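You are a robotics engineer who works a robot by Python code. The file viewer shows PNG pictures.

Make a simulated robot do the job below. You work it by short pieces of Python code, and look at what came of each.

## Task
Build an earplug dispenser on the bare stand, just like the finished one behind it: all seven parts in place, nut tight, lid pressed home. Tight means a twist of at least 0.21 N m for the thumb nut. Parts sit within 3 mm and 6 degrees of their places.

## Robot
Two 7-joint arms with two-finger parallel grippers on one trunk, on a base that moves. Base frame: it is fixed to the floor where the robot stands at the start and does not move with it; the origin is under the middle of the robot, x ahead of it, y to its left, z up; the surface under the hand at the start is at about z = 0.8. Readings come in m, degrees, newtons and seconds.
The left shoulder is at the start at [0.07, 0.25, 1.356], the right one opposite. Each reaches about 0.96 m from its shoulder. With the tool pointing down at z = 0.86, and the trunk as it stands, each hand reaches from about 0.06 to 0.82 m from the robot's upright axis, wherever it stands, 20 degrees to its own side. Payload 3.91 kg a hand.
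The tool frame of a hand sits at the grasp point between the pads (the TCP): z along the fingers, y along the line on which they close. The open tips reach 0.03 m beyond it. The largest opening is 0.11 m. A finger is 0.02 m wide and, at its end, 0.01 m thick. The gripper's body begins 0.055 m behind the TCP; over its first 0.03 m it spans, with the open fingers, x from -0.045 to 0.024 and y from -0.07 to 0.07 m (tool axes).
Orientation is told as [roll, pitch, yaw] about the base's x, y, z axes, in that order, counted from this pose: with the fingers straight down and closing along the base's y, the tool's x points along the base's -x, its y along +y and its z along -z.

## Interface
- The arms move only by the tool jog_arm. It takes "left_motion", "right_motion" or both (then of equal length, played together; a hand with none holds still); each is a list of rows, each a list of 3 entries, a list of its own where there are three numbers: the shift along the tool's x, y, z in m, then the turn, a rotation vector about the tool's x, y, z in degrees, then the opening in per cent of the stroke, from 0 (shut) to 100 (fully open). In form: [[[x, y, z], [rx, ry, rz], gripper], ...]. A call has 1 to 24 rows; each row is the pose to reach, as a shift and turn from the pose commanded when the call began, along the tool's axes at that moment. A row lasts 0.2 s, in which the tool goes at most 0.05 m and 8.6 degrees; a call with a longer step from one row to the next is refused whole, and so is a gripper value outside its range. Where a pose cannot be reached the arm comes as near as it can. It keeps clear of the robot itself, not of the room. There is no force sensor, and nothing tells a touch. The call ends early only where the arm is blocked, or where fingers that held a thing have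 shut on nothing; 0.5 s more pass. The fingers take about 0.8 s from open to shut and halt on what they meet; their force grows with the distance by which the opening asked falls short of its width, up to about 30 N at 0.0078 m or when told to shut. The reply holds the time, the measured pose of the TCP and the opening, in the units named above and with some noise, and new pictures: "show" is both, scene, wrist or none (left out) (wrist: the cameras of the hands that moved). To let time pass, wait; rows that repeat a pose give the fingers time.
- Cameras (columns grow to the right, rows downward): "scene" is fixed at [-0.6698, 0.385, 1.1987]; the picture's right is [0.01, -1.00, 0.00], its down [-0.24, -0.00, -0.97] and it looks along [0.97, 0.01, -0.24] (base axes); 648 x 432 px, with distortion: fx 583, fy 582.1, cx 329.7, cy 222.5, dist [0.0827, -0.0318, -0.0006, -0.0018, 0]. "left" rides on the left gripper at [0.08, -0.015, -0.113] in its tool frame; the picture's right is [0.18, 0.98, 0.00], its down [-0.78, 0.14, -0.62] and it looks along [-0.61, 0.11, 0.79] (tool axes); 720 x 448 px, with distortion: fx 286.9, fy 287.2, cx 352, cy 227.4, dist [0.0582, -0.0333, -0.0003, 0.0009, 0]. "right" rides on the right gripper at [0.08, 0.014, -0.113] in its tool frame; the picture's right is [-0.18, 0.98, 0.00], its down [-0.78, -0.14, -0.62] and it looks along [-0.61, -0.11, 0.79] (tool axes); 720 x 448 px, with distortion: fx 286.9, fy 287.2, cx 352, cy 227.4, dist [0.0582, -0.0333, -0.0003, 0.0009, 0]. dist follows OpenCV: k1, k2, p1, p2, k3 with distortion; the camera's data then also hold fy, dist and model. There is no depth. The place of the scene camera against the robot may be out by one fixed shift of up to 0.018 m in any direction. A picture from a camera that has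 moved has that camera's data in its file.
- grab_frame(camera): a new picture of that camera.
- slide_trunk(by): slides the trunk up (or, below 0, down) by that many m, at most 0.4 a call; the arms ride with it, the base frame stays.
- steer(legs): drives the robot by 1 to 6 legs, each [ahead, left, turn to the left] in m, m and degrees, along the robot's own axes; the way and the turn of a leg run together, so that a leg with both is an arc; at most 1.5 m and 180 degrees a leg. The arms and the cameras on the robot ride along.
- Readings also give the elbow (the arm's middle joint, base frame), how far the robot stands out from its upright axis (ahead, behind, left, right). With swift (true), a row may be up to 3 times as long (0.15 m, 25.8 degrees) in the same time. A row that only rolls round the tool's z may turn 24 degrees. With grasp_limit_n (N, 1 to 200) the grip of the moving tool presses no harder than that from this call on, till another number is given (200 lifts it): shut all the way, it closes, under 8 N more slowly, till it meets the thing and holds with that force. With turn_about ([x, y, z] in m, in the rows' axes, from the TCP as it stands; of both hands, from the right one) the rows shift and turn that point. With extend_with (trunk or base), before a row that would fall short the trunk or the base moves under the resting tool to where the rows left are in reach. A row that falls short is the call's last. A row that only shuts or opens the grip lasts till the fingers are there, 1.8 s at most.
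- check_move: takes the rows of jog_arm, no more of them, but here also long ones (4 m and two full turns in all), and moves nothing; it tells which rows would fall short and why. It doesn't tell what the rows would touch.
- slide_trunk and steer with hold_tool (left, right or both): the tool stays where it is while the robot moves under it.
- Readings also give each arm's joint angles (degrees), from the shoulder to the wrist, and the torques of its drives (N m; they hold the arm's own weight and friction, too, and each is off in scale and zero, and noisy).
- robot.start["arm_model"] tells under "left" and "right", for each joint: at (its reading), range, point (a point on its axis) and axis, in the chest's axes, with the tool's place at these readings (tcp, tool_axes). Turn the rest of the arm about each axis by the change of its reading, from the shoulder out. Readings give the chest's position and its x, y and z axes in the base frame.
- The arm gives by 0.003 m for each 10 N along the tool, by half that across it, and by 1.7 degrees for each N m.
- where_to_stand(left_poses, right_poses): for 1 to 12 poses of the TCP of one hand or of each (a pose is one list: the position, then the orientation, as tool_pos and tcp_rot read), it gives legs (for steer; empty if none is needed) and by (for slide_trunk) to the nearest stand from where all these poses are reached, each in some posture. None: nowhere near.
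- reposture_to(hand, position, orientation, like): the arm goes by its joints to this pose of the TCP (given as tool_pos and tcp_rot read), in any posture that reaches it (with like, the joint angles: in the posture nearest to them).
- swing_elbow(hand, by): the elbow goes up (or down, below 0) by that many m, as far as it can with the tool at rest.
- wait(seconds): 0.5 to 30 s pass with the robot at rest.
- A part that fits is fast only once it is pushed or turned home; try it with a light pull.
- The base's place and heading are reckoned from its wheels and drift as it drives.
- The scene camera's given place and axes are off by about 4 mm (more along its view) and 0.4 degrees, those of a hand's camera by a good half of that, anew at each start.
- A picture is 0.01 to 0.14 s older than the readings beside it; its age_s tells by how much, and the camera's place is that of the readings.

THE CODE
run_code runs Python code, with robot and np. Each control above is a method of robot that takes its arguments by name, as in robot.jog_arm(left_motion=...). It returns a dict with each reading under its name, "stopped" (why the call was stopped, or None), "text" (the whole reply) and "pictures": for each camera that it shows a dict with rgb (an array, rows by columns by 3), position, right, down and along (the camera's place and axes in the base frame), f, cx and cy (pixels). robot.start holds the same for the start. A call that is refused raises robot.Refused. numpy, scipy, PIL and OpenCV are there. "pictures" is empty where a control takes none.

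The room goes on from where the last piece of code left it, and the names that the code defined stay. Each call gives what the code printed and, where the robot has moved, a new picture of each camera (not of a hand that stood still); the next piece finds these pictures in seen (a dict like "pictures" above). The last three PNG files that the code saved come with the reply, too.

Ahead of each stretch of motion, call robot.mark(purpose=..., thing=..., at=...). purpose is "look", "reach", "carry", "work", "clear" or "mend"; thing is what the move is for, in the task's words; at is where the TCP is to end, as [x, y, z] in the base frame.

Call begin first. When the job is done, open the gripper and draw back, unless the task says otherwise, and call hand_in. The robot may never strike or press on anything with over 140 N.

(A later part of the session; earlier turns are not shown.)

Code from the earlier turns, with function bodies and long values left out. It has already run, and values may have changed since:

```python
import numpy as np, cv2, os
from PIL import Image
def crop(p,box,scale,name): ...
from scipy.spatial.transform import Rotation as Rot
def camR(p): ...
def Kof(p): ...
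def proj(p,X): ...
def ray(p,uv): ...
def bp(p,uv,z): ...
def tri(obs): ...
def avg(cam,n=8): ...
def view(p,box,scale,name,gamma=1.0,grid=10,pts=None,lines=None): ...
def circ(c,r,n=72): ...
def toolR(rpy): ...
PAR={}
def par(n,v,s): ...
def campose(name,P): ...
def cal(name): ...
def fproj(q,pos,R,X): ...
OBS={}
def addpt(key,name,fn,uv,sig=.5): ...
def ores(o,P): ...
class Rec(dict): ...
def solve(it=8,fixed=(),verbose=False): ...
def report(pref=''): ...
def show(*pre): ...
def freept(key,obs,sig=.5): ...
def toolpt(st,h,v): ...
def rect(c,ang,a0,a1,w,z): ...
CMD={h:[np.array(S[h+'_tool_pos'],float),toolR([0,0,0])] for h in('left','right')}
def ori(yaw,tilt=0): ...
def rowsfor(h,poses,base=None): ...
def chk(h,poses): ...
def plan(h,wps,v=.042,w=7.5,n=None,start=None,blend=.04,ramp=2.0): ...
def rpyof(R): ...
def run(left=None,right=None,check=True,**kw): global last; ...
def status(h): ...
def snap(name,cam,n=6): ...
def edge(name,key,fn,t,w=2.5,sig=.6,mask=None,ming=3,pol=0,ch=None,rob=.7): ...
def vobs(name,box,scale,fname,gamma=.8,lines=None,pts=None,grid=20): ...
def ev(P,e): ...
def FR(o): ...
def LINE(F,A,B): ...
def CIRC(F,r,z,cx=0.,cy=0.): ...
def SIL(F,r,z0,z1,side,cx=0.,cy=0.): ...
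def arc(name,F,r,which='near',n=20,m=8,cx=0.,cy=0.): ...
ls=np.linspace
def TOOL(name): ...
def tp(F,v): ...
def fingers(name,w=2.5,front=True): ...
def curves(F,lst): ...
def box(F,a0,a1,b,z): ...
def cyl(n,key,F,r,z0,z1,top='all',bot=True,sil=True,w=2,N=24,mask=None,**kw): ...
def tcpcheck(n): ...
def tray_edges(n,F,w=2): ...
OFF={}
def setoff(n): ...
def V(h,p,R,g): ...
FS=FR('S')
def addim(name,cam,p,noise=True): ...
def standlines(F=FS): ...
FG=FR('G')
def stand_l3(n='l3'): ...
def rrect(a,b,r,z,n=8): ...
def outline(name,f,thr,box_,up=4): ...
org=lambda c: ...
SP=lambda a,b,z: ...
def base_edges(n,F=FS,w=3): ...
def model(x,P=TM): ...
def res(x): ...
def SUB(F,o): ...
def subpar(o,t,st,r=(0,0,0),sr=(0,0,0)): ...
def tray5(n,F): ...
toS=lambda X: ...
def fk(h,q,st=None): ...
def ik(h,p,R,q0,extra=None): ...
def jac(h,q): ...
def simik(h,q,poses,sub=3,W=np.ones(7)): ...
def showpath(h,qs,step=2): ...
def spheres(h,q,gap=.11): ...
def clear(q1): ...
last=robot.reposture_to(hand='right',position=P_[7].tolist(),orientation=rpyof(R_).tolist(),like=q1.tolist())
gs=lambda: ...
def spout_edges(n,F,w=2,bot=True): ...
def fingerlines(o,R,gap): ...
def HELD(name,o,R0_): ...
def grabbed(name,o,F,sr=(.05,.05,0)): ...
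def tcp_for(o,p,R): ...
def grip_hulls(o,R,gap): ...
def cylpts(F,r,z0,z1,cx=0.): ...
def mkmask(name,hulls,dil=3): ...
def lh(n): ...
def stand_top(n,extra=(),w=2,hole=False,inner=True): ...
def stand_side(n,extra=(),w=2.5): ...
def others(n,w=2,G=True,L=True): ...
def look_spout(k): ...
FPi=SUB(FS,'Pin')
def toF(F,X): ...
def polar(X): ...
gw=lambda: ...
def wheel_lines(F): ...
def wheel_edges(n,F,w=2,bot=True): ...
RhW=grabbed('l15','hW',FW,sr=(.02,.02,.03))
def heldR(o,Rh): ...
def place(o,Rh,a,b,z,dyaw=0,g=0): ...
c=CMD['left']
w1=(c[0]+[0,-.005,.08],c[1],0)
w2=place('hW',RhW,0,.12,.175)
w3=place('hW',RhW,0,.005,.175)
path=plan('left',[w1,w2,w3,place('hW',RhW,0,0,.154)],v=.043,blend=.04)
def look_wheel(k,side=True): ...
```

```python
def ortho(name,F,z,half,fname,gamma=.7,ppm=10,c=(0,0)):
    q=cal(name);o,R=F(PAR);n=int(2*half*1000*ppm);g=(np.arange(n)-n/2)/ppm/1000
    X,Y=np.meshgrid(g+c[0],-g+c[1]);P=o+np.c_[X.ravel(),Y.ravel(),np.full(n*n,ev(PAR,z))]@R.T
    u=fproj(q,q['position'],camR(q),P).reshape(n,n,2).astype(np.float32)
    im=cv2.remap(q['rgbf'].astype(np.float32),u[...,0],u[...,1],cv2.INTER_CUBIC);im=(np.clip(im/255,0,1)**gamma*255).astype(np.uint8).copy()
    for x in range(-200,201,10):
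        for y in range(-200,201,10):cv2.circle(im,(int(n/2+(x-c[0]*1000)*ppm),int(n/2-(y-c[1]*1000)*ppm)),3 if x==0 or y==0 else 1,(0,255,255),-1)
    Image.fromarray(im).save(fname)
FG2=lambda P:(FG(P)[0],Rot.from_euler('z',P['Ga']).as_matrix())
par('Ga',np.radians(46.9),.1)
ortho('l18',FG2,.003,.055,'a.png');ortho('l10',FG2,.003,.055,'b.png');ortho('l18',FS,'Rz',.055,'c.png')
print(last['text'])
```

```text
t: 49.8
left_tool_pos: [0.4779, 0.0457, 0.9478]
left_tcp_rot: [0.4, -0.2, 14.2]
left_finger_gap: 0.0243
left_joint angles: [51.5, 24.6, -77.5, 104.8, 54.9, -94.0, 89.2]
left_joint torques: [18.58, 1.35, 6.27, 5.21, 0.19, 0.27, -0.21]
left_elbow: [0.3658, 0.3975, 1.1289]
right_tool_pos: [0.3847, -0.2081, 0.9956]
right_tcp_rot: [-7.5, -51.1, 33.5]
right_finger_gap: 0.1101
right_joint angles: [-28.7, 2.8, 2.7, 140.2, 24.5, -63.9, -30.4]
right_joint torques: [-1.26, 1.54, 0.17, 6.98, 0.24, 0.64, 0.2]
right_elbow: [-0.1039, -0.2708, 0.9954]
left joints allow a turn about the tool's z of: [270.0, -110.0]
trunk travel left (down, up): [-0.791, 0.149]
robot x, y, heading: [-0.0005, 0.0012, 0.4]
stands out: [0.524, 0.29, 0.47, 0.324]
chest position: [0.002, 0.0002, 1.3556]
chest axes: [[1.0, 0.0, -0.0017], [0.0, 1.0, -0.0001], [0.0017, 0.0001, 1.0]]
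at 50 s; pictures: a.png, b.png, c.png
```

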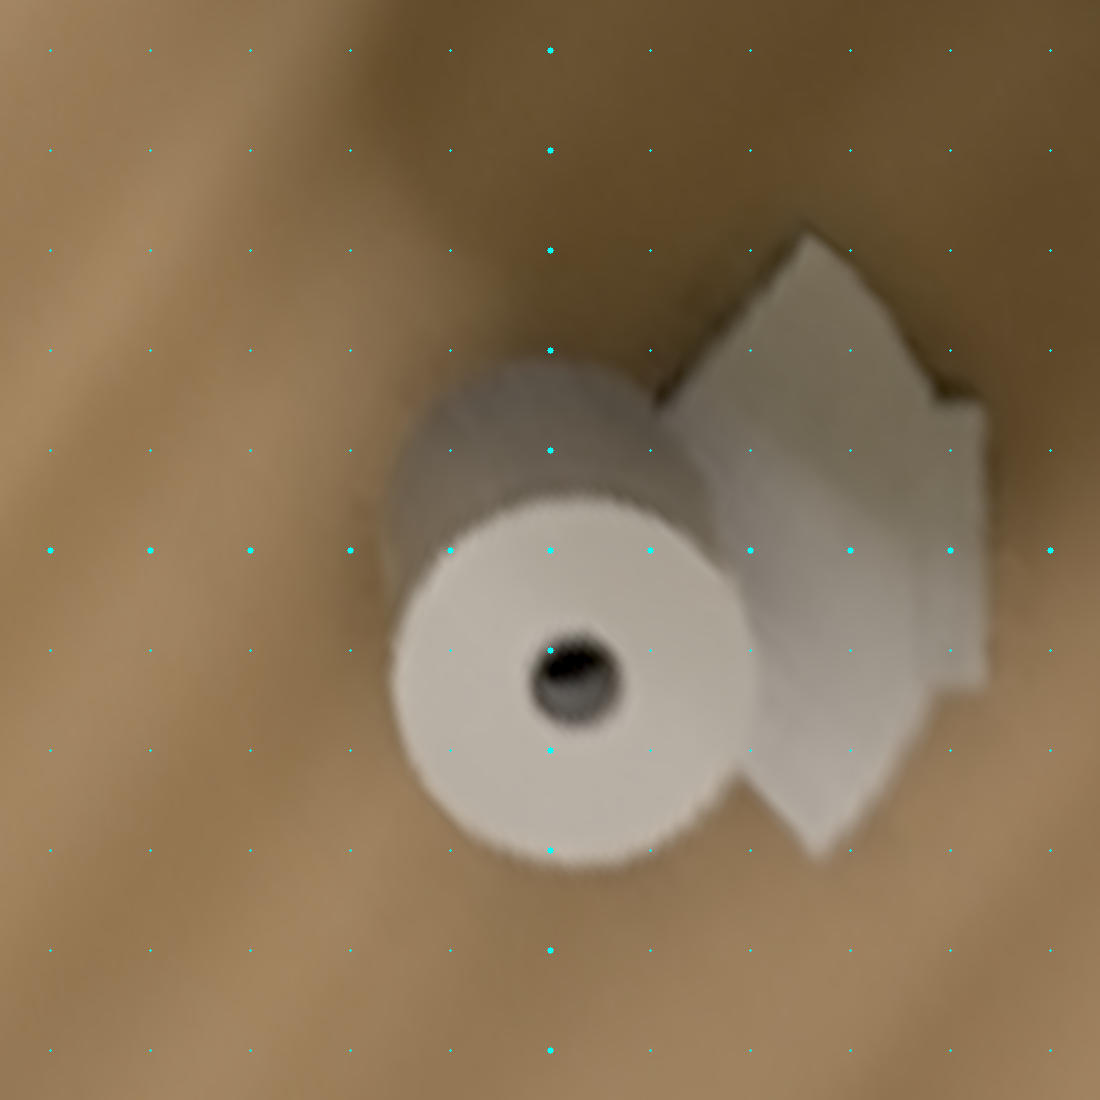

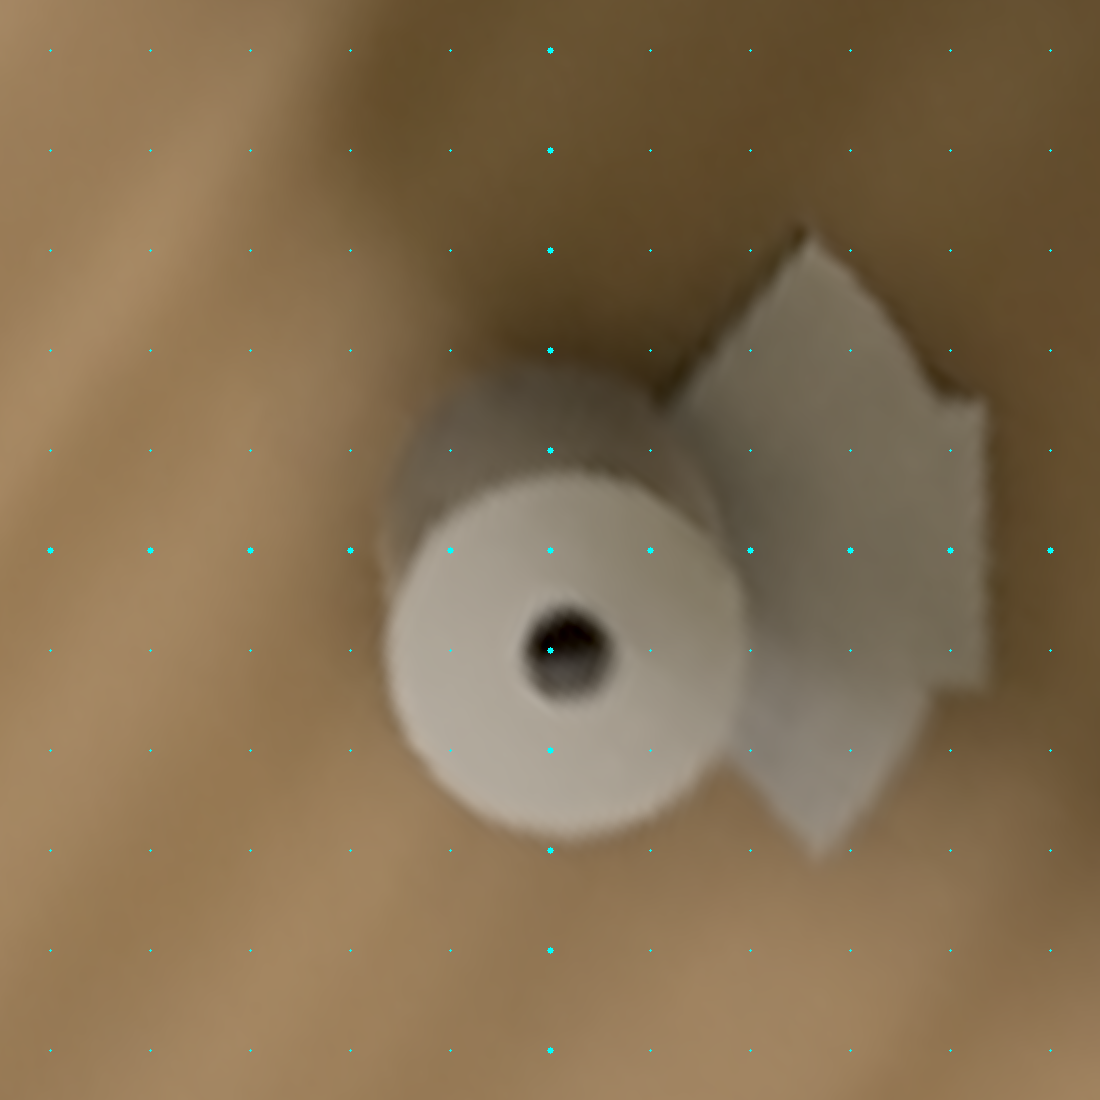

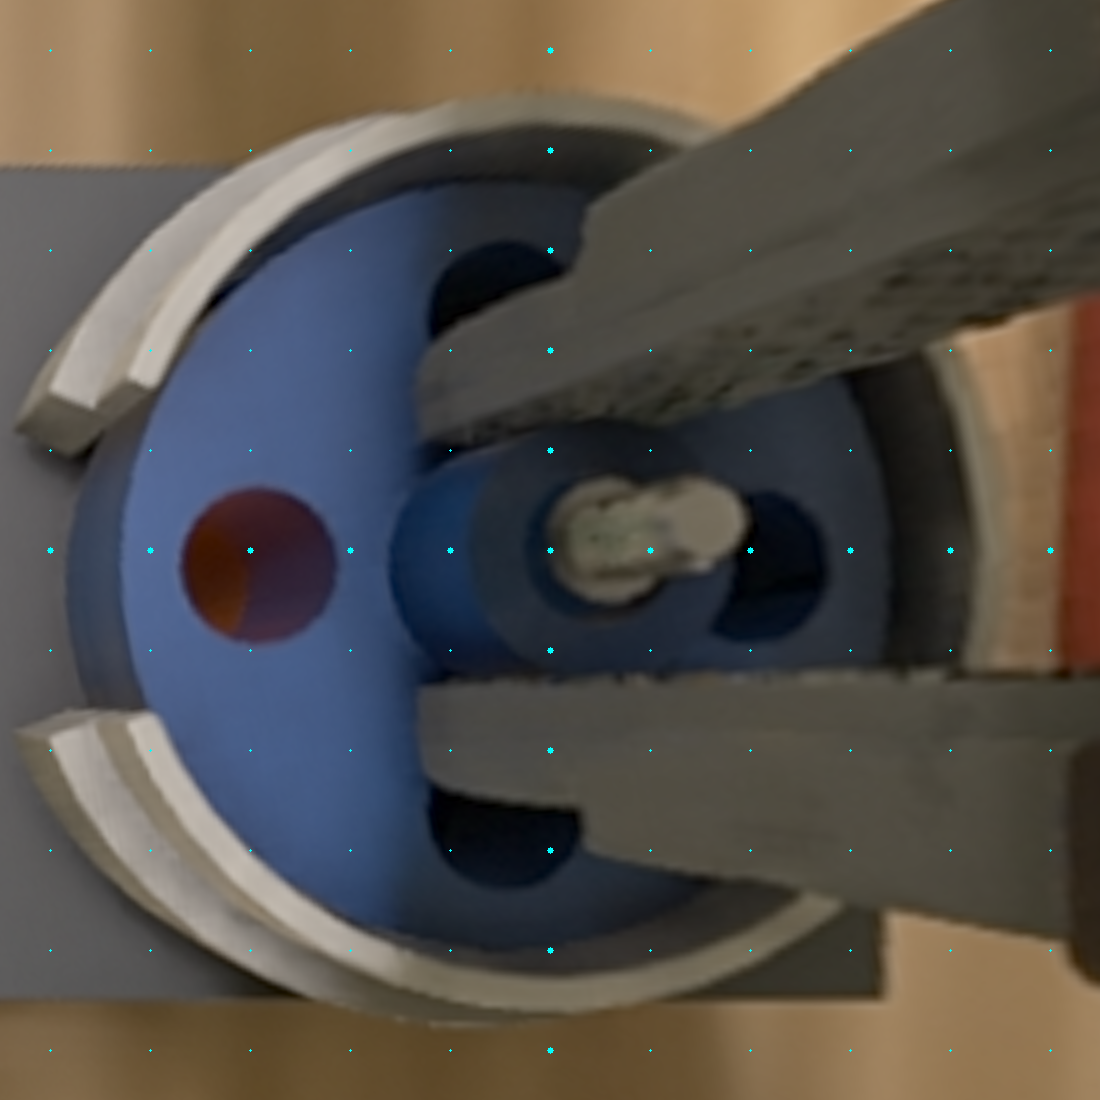

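```python
for k,v in dict(Gt=.0438,Gw=.0144,Gz=.003,Gcx=.0263,Gcy=.0314).items():par(k,v,.001)
PAR['Ga']=np.radians(47.6)
def baffle_edges(n,F,w=2,H=None):
    H=lh(n) if H is None else H;m=mkmask(n,H,2);m2=mkmask(n,H+[cylpts(F,'Gr',0,'Gh')],2)
    edge(n,'Gt',CIRC(F,'Gr','Gh'),ls(0,350,36),w,mask=m);edge(n,'Gbt',CIRC(F,'Gb','Gh'),ls(0,337.5,16),w,mask=m)
    o,R=F(PAR);cl=R.T@(campose(n,PAR)[0]-o)
    segs=[(['Gt','-Gw'],['Gt','Gw']),([.0385,'-Gw'],['Gt','-Gw']),(['Gt','Gw'],[.0385,'Gw']),(['Gcx*.45','-Gcy*.45'],['Gcx','-Gcy']),(['Gcx','Gcy'],['Gcx*.45','Gcy*.45'])]
    for i,(a,b) in enumerate(segs):
        edge(n,f'Ge{i}',LINE(F,a+['Gz'],b+['Gz']),ls(.15,.85,8) if i in(0,3,4) else ls(.35,.65,3),w,mask=m2)
for w in(2,1.5):
    for n in('l10','l16','l18'):baffle_edges(n,FG2,w)
    solve()
show('G')
c=CMD['left'];o1=(c[0]+[0,0,.0015],c[1],33)
up=c[0]+[0,0,.045]
robot.mark(purpose='clear',thing='blue dosing wheel',at=up.round(4).tolist())
p0=[(o1[0],o1[1],0),o1]
run(left=p0+plan('left',[(up,c[1],38)],v=.025,ramp=1.5,start=o1))
snap('r19','right');snap('l19','left')
psi=85-(180+np.degrees(PAR['S_a']-PAR['Ga']));Rb=ori(psi);print(psi)
gb=lambda:tp(FG,[0,0,.0058+.03])(PAR)
setoff('l17')
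robot.mark(purpose='reach',thing='grey baffle',at=gb().round(4).tolist())
path=plan('left',[V('left',SP(.025,-.075,.205),ori(14+(psi-14)*.45),45),V('left',gb()+[0,0,.11],ori(psi+12),50),V('left',gb()+[0,0,.028],Rb,50)],v=.04,blend=.04)
print(toS([p[0] for p in path]).round(3))
run(left=path);print(last['left_elbow'])
snap('l20','left');snap('r20','right')
for w in(4,2,1.5):baffle_edges('l20',FG2,w);solve()
show('l20','G');report('l20');o,R=tcpcheck('l20');setoff('l20');print('hub in tool',R.T@(gb()-o)*1000)
vobs('l20',(250,80,450,240),6,'a.png',.7);view(cal('r20'),(250,0,720,260),3,'b.png',.6,0);ortho('l19',FS,.118,.055,'c.png',ppm=7)
```

```text
G_x=567.56(0.43); G_y=-90.38(0.61); Gr=16.99(0.04); Gh=19.54(0.08); Gb=4.22(0.06); Ga=827.21(9.37); Gt=43.46(0.22); Gw=14.22(0.18); Gz=2.84(0.64); Gcx=26.49(0.66); Gcy=31.24(0.77)
rows 6 t 51.6 stopped None
left pos [0.4751, 0.0458, 0.9917] err mm [-2.8 -2.5  2.2] rot [0.2, -0.1, 14.1] cmd [ 0.34 -0.21 13.99] gap 0.0422 
   q [53.9, 24.6, -74.9, 108.2, 58.3, -98.5, 90.9] tq [20.83, 1.41, 7.7, 5.59, 0.22, -0.04, -0.21]
r19 mount by reading [  80.5654   13.7749 -112.2197] by cmd [  79.3641   14.3607 -112.36  ]
l19 mount by reading [  78.9334  -15.8104 -114.5938] by cmd [  81.9515  -17.4035 -117.0513]
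-61.4607047050651
offset cmd-vision mm [ 1.1447  1.2954 -4.7441] deg [-0.14    0.0927 -0.0183]
[[ 0.002 -0.003  0.189]
 [ 0.006 -0.015  0.191]
 [ 0.012 -0.031  0.194]
 [ 0.017 -0.047  0.196]
 [ 0.022 -0.062  0.198]
 [ 0.029 -0.08   0.194]
 [ 0.036 -0.099  0.182]
 [ 0.043 -0.118  0.168]
 [ 0.05  -0.138  0.153]
 [ 0.055 -0.151  0.131]
 [ 0.056 -0.155  0.097]
 [ 0.056 -0.155  0.069]
 [ 0.056 -0.155  0.059]]
rows 13 t 55.0 stopped None
left pos [0.5656, -0.09, 0.8618] err mm [-3.1 -0.9  1.9] rot [0.0, 0.1, -61.5] cmd [ -0.15  -0.08 -61.48] gap 0.0542 
   q [58.5, 0.8, -89.9, 65.3, 61.0, -77.2, 6.3] tq [24.6, -3.07, 7.2, 5.33, 0.12, -0.04, -0.12]
[0.4139, 0.2371, 1.1476]
l20 mount by reading [  79.9092  -14.9822 -115.1607] by cmd [  80.2345  -18.4195 -117.2581]
r20 mount by reading [  79.6386   14.7014 -114.0087] by cmd [  79.9457   14.2189 -112.5871]
G_x=567.54(0.35); G_y=-90.57(0.44); Gr=17.00(0.04); Gh=19.55(0.08); Gb=4.25(0.05); Ga=831.19(6.30); Gt=43.47(0.16); Gw=14.13(0.13); Gz=3.16(0.48); Gcx=26.35(0.65); Gcy=31.33(0.77); l20_t0=0.22(0.44); l20_r0=0.84(1.60); l20_t1=-0.56(0.42); l20_r1=0.19(1.61); l20_t2=0.30(0.45); l20_r2=-0.09(1.63)
('l20', 'Gt') 34 mean 0.07 rms 0.38
('l20', 'Gbt') 16 mean 0.12 rms 0.20
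('l20', 'Ge0') 8 mean 0.13 rms 0.14
('l20', 'Ge1') 3 mean 0.01 rms 0.11
('l20', 'Ge2') 3 mean -0.19 rms 0.19
('l20', 'Ge3') 5 mean 0.10 rms 0.12
('l20', 'Ge4') 8 mean 0.16 rms 0.25
l20 TCP by vision [ 0.5654 -0.0903  0.8638] minus reading mm [-0.2452 -0.2972  1.9743] rpy [ -0.0661   0.2024 -61.7083]
offset cmd-vision mm [ 3.3501  1.2083 -3.8693] deg [-0.2865 -0.0615  0.2295]
hub in tool [-1.3777  1.828  27.1056]
at 55 s; pictures: scene, left, a.png, b.png, c.png
```

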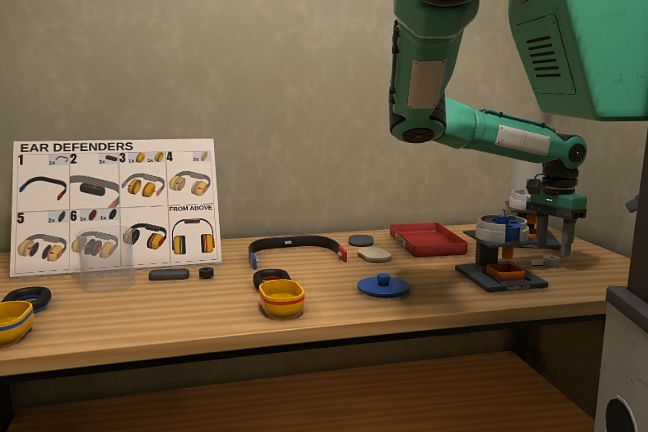

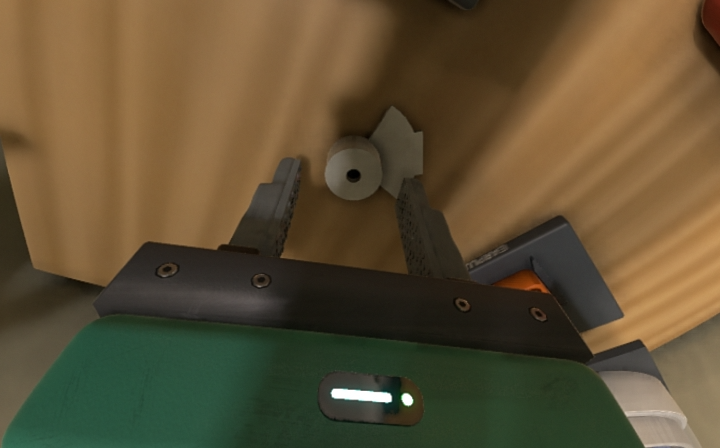

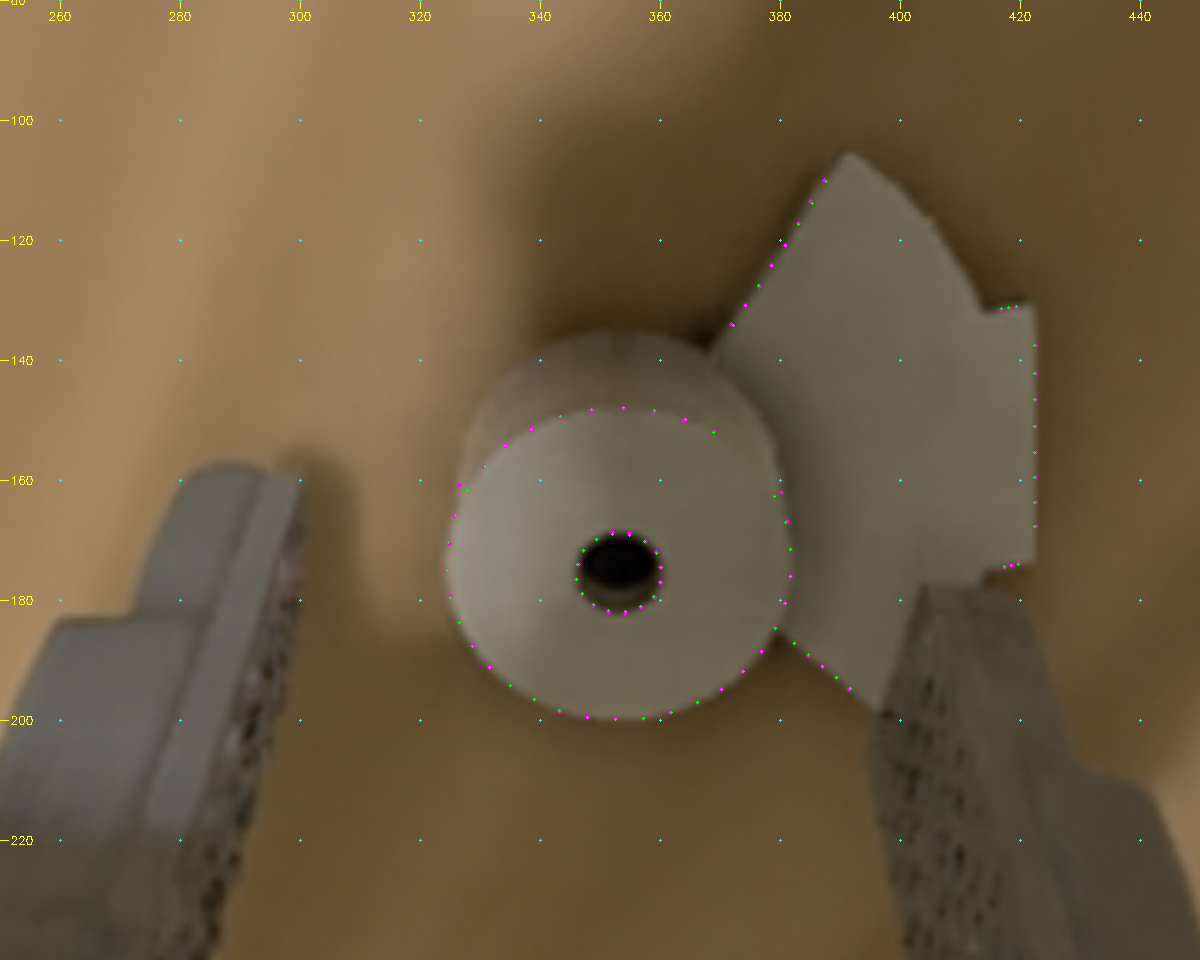

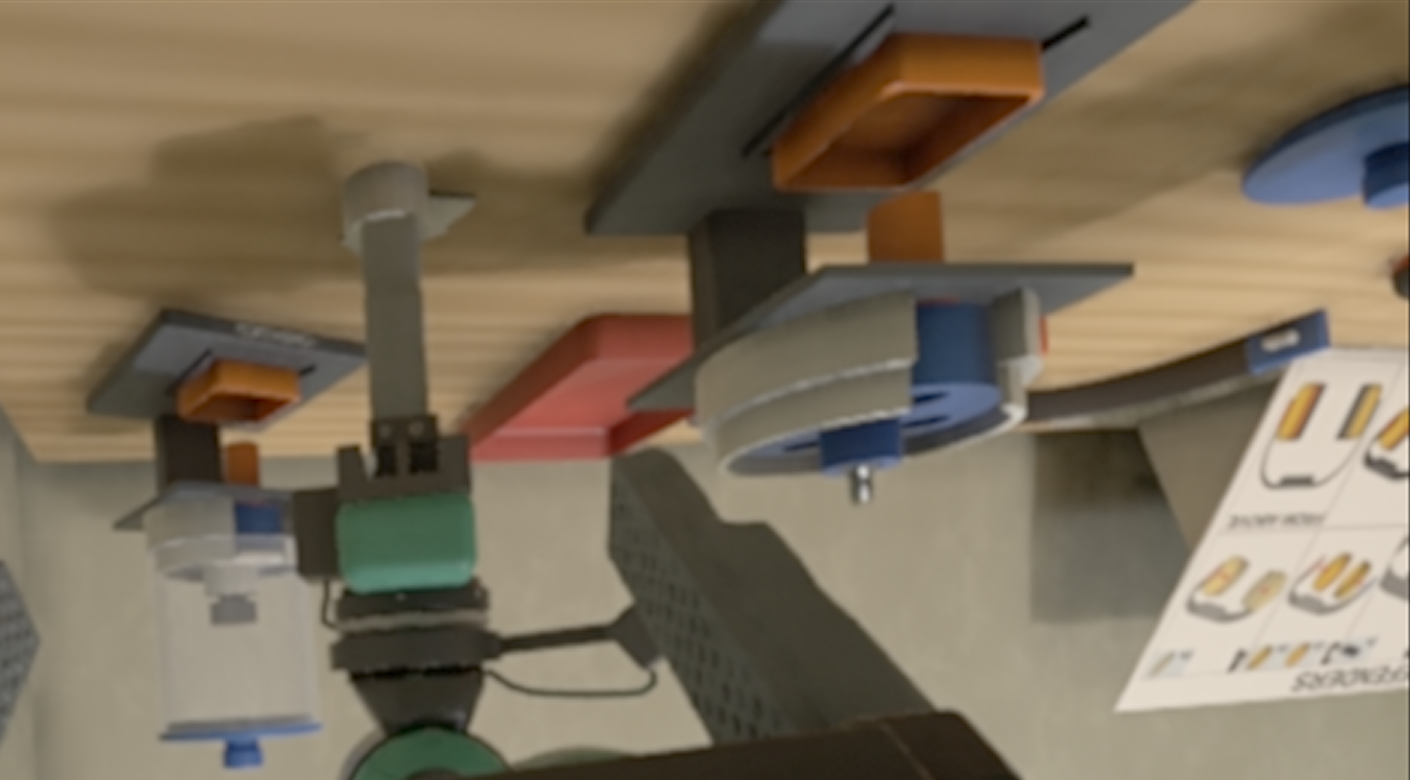

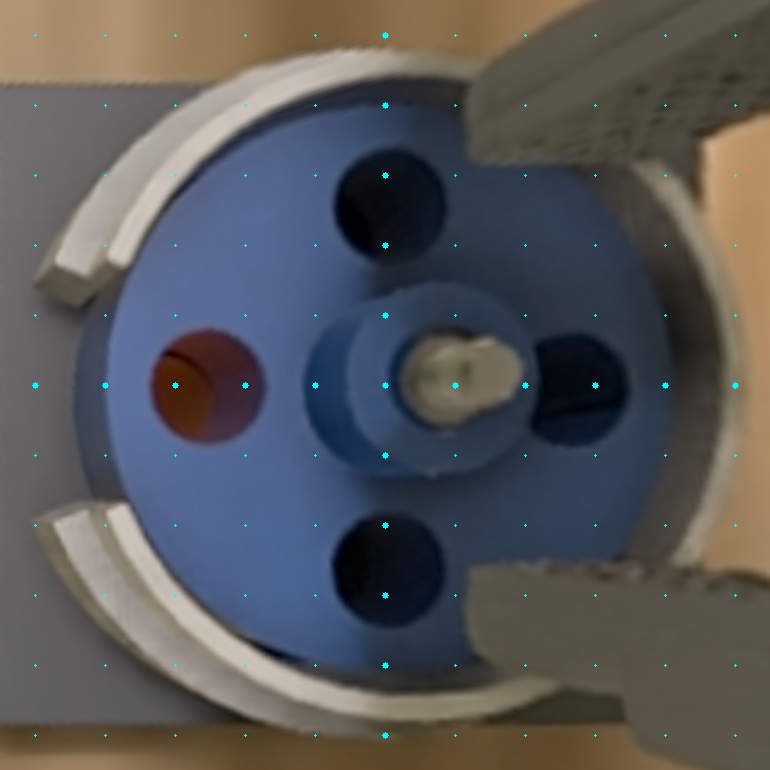

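```python
OFF['left']=(OFF['left'][0]+[-.0006,0,-.0003],OFF['left'][1])
path=plan('left',[V('left',gb()+[0,0,.012],Rb,46),V('left',gb(),Rb,43)],v=.016,ramp=1.5)
path+=[(path[-1][0],path[-1][1],0)]
run(left=path,grasp_limit_n=30)
snap('l21','left')
RhG=grabbed('l21','hG',FG2,sr=(.01,.01,.05))
for w in(4,2,1.5):baffle_edges('l21',HELD('l21','hG',RhG),w);solve()
show('hG');o,R=tcpcheck('l21');setoff('l21');print(HELD('l21','hG',RhG)(PAR),FG(PAR)[0])
vobs('l21',(260,100,460,260),6,'a.png',.7)
```

```text
rows 5 t 57.1 stopped None
left pos [0.5691, -0.0911, 0.8347] err mm [-1.2 -1.7  2.2] rot [-0.1, -0.1, -61.2] cmd [ -0.08  -0.28 -61.23] gap 0.0333 
   q [56.6, -0.7, -90.1, 60.5, 60.1, -74.4, 4.1] tq [24.36, -4.3, 6.52, 4.79, 0.12, -0.09, -0.14]
l21 mount by reading [  80.1469  -15.3687 -114.2134] by cmd [  78.8219  -17.2644 -116.6701]
hG_x=0.52(0.39); hG_y=-0.11(0.18); hG_z=35.29(0.62); hG_rx=0.74(7.48); hG_ry=-1.07(6.55); hG_rz=2.31(6.82)
l21 TCP by vision [ 0.5686 -0.0917  0.8364] minus reading mm [-0.4561 -0.5844  1.7183] rpy [ -0.1081  -0.0597 -61.3277]
offset cmd-vision mm [ 1.6507  2.3183 -3.9257] deg [-0.1821 -0.1279  0.0968]
(array([ 0.5683, -0.0913,  0.8011]), array([[ 0.6723, -0.7403, -0.0002],
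       [ 0.7403,  0.6723, -0.0013],
       [ 0.0011,  0.0007,  1.    ]])) [ 0.5675 -0.0906  0.8009]
at 57 s; pictures: scene, left, a.png
```

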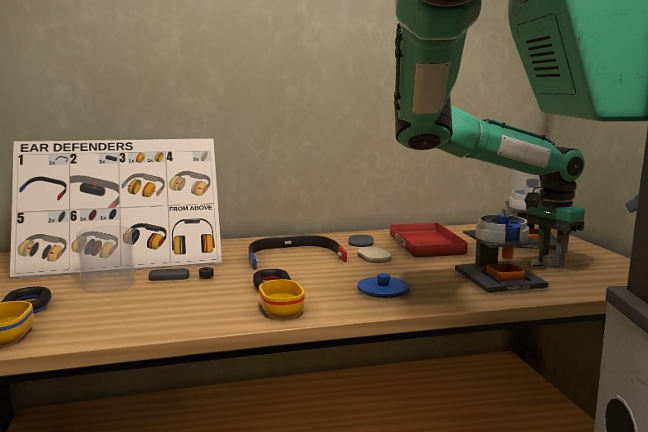

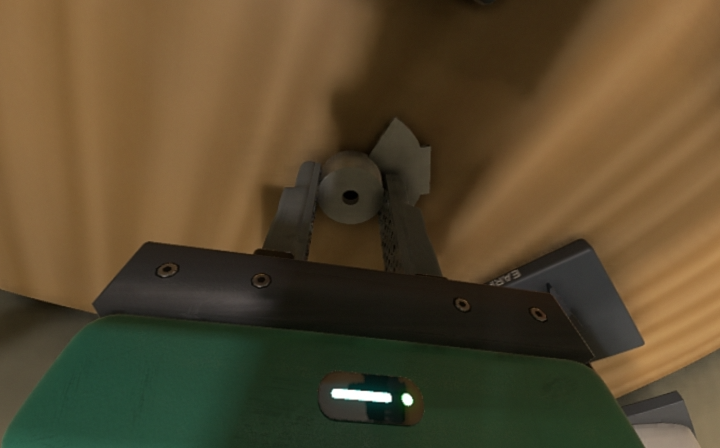

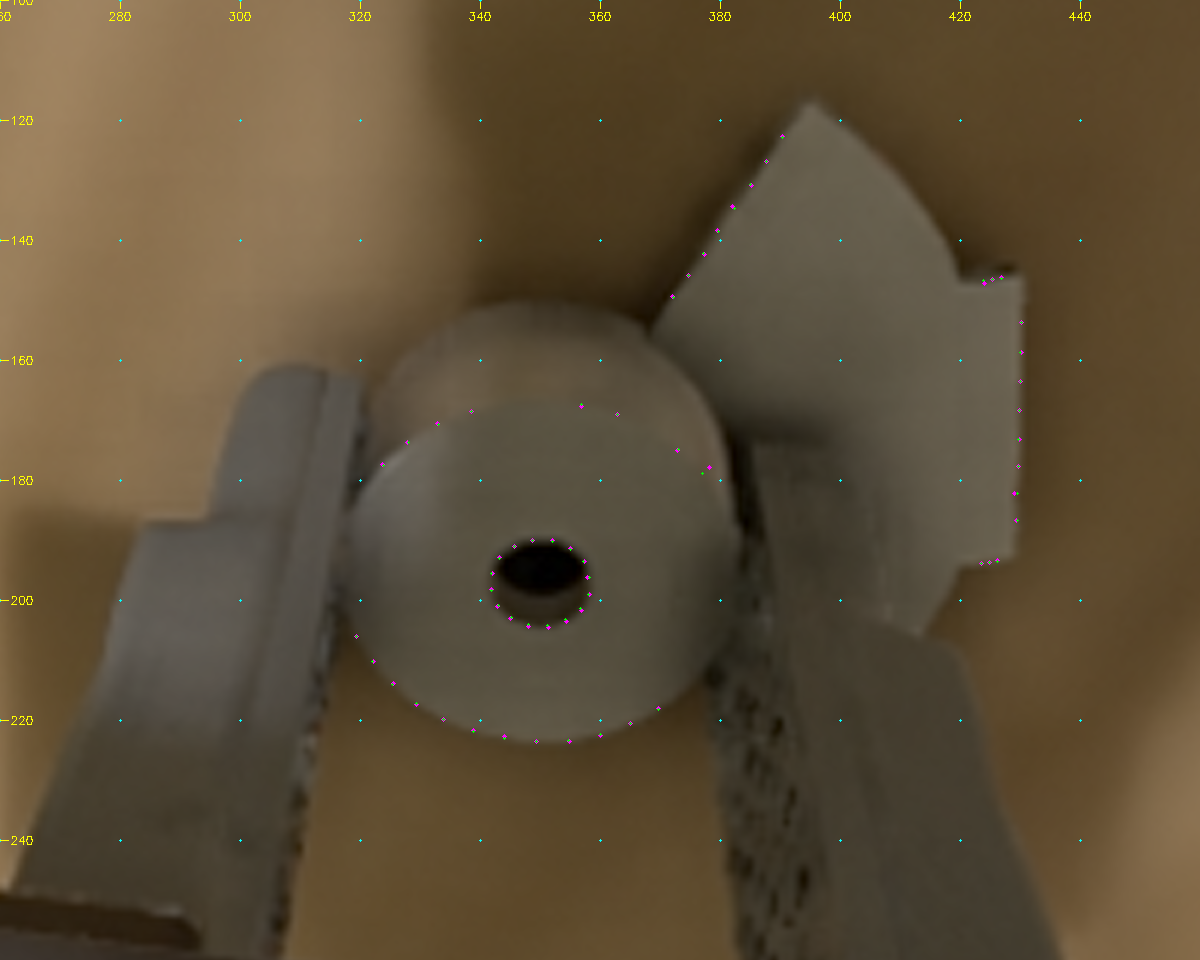

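```python
c=CMD['left']
OFF['left']=(np.array([.0012,.0008,-.0044]),Rot.from_rotvec([-.1,0,0.05],degrees=True).as_matrix())
robot.mark(purpose='carry',thing='grey baffle',at=SP(0,0,.154).round(4).tolist())
w1=(c[0]+[0,0,.06],ori(psi+14),0);w2=(c[0]+[-.012,.018,.155],ori(psi+56),0);w3=place('hG',RhG,0,-.002,.168,180-18)
path=plan('left',[w1,w2,w3,place('hG',RhG,0,0,.139,180)],v=.04,w=8.0,blend=.04)
print(toS([p[0] for p in path]).round(3))
run(left=path)
def look_baffle(k,side=True):
    l,r=f'l{k}',f'r{k}';snap(l,'left');snap(r,'right');FH=HELD(l,'hG',RhG)
    for w in(3,2,1.5):
        o,R=FH(PAR);bl=o+np.array([[x,y,z] for x,y in[(0,0),(.0265,.0315),(.0265,-.0315),(.044,.0145),(.044,-.0145),(.036,.022),(.036,-.022)] for z in(0,.003)])@R.T
        ex=[cylpts(FH,'Gr',0,'Gh'),bl]
        stand_top(l,ex,w);baffle_edges(l,FH,w);others(l,w,G=False);stand_side(r,ex+lh(l)+[cylpts(FPi,'Pr',0,.03),cylpts(FS,.0125,.118,.134)],w)
        solve()
    show(l+'_','hG');tcpcheck(l);setoff(l);print('baffle bottom',toS(FH(PAR)[0])*1000,'top',toS(tp(FH,[0,0,'Gh'])(PAR))*1000,'rot',Rot.from_matrix(FS(PAR)[1].T@FH(PAR)[1]@np.diag([-1,-1,1])).as_rotvec(degrees=True))
    vobs(l,(230,40,490,270),4.5,'a.png',.7);vobs(r,(460,60,660,220),6,'b.png',.6,lines=curves(FH,[('Gr',0),('Gr','Gh')])+[box(FH,.038,'Gt','Gw','Gz')])
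look_baffle(22);report('l22')
```

```text
[[ 0.058 -0.155  0.04 ]
 [ 0.058 -0.155  0.065]
 [ 0.057 -0.154  0.093]
 [ 0.056 -0.151  0.113]
 [ 0.055 -0.147  0.13 ]
 [ 0.053 -0.143  0.147]
 [ 0.052 -0.139  0.165]
 [ 0.05  -0.134  0.18 ]
 [ 0.046 -0.124  0.187]
 [ 0.041 -0.11   0.189]
 [ 0.036 -0.096  0.19 ]
 [ 0.031 -0.081  0.192]
 [ 0.026 -0.067  0.193]
 [ 0.021 -0.053  0.194]
 [ 0.015 -0.039  0.195]
 [ 0.01  -0.025  0.197]
 [ 0.005 -0.011  0.198]
 [ 0.002 -0.002  0.193]
 [ 0.001  0.     0.182]
 [ 0.001  0.001  0.173]
 [ 0.001  0.001  0.17 ]]
rows 21 t 62.4 stopped None
left pos [0.4779, 0.0458, 0.9733] err mm [-0.2 -2.8  2.5] rot [-0.1, -0.2, 84.9] cmd [-0.16 -0.02 84.82] gap 0.0333 
   q [45.3, 22.5, -67.0, 106.9, 50.9, -102.5, 156.1] tq [20.81, 0.62, 6.55, 6.28, 0.04, -0.06, -0.11]
l22 mount by reading [  80.0446  -13.4037 -114.7569] by cmd [  83.1806  -13.656  -117.0408]
r22 mount by reading [  79.4669   14.9668 -114.1592] by cmd [  79.4595   14.1463 -112.2899]
hG_x=0.46(0.35); hG_y=-0.07(0.15); hG_z=35.36(0.56); hG_rx=0.02(6.62); hG_ry=-1.18(5.45); hG_rz=5.19(5.96); l22_t0=-0.33(0.40); l22_r0=-1.54(1.34); l22_t1=-0.28(0.36); l22_r1=-0.89(1.42); l22_t2=-0.00(0.36); l22_r2=-1.48(1.37)
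l22 TCP by vision [0.477  0.046  0.9754] minus reading mm [-0.8952  0.1663  2.1284] rpy [-0.0098 -0.112  84.6907]
offset cmd-vision mm [ 1.1347  2.6181 -4.6782] deg [-0.1056 -0.1428  0.131 ]
baffle bottom [[ -0.3013  -1.6056 139.1894]] top [[ -0.2523  -1.633  158.7405]] rot [0.0806 0.1433 0.1061]
('l22', 'Ri') 28 mean -0.02 rms 0.18
('l22', 'Ro2') 32 mean -0.06 rms 0.43
('l22', 'Dr') 14 mean 0.21 rms 0.53
('l22', 'Df') 1 mean 0.08 rms 0.08
('l22', 'Dk') 10 mean -0.13 rms 0.15
('l22', 'Bf2') 7 mean -0.40 rms 0.44
('l22', 'Br2') 10 mean 0.64 rms 0.83
('l22', 'Gt') 22 mean -0.10 rms 0.30
('l22', 'Gbt') 16 mean 0.15 rms 0.19
('l22', 'Ge0') 8 mean 0.05 rms 0.19
('l22', 'Ge1') 3 mean 0.07 rms 0.09
('l22', 'Ge2') 2 mean -0.06 rms 0.11
('l22', 'Ge4') 8 mean 1.35 rms 1.35
at 62 s; pictures: scene, left, a.png, b.png
```

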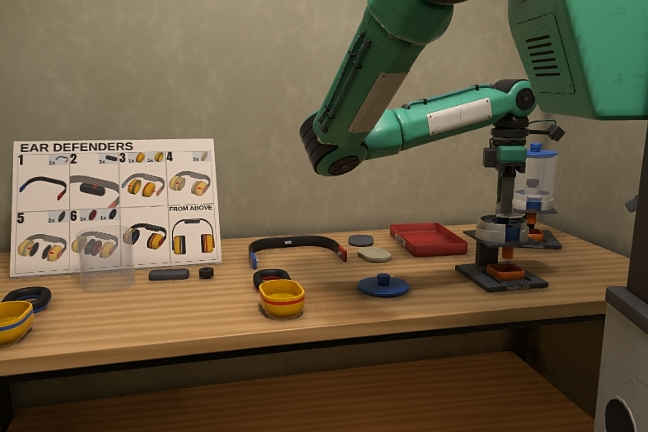

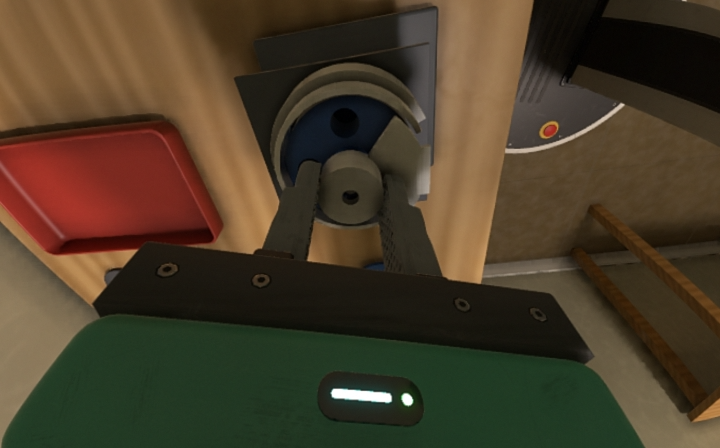

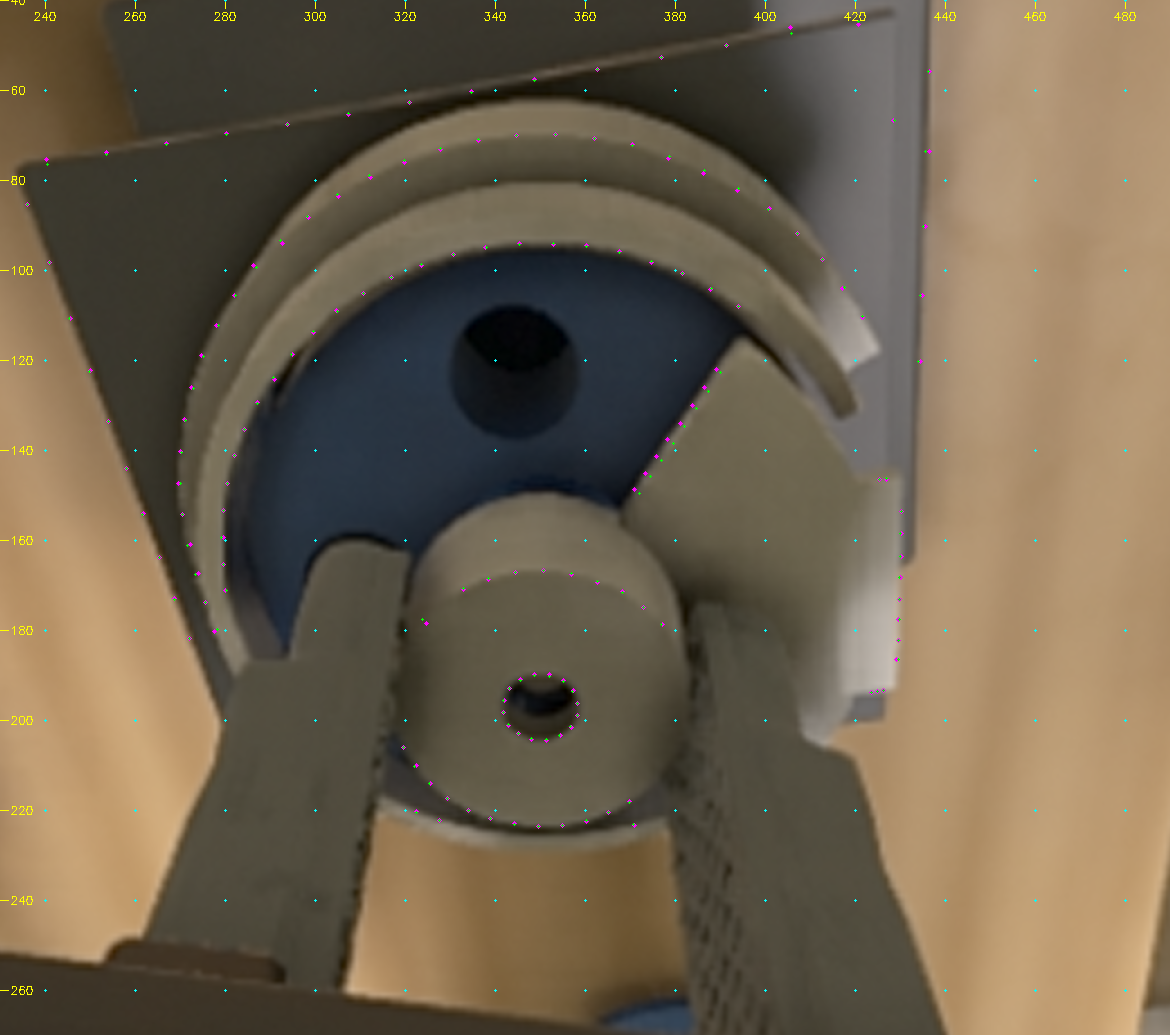

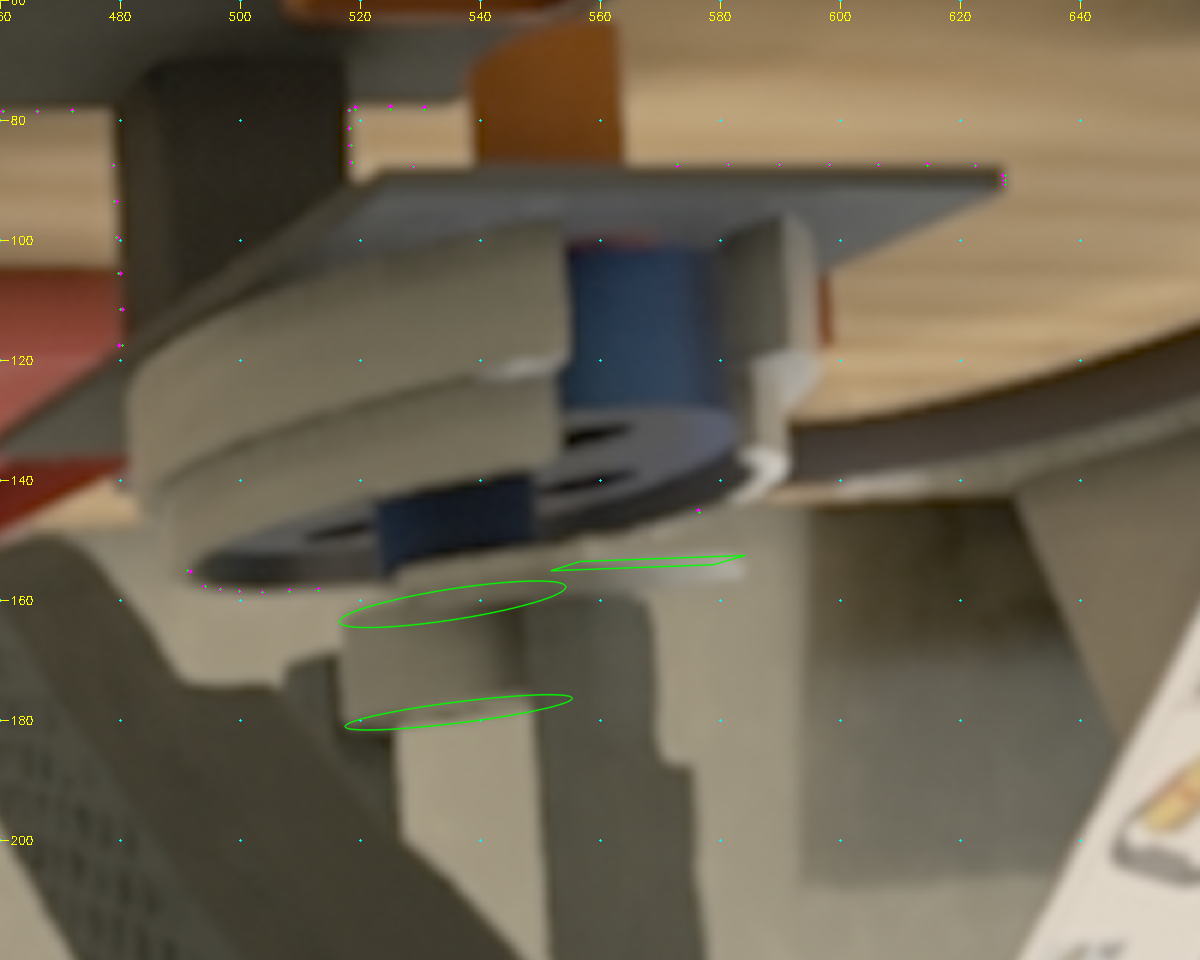

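```python
for k in('Ge4','Br2'):OBS.pop(('l22',k),None)
run(left=[place('hG',RhG,0,-.0003,z,180) for z in(.137,.133,.130,.1265)])
look_baffle(23)
```

```text
rows 4 t 63.6 stopped None
left pos [0.4774, 0.0482, 0.96] err mm [-0.6 -1.8  1.9] rot [0.0, -0.2, 84.8] cmd [-0.32  0.01 84.72] gap 0.0333 
   q [44.4, 22.8, -67.5, 105.9, 49.8, -101.1, 155.3] tq [19.77, 1.55, 6.87, 6.67, 0.06, 0.09, -0.2]
l23 mount by reading [  81.4087  -13.5702 -114.1849] by cmd [  83.606   -13.8852 -115.7504]
r23 mount by reading [  79.4321   15.0548 -114.1269] by cmd [  79.4595   14.1463 -112.2899]
hG_x=0.48(0.33); hG_y=-0.08(0.14); hG_z=35.32(0.54); hG_rx=0.87(6.11); hG_ry=0.31(4.90); hG_rz=4.09(5.44); l23_t0=-0.47(0.36); l23_r0=-1.26(1.28); l23_t1=0.09(0.32); l23_r1=-0.35(1.38); l23_t2=0.27(0.29); l23_r2=-1.70(1.30)
l23 TCP by vision [0.4769 0.0476 0.9617] minus reading mm [-0.5049 -0.6423  1.6694] rpy [ 0.0356 -0.1515 84.6691]
offset cmd-vision mm [ 1.1278  2.3938 -3.6092] deg [-0.1928 -0.3429  0.0464]
baffle bottom [[ -0.0241   0.2088 125.422 ]] top [[  0.006    0.1801 144.9763]] rot [0.0841 0.0882 0.046 ]
at 64 s; pictures: scene, left, a.png, b.png
```

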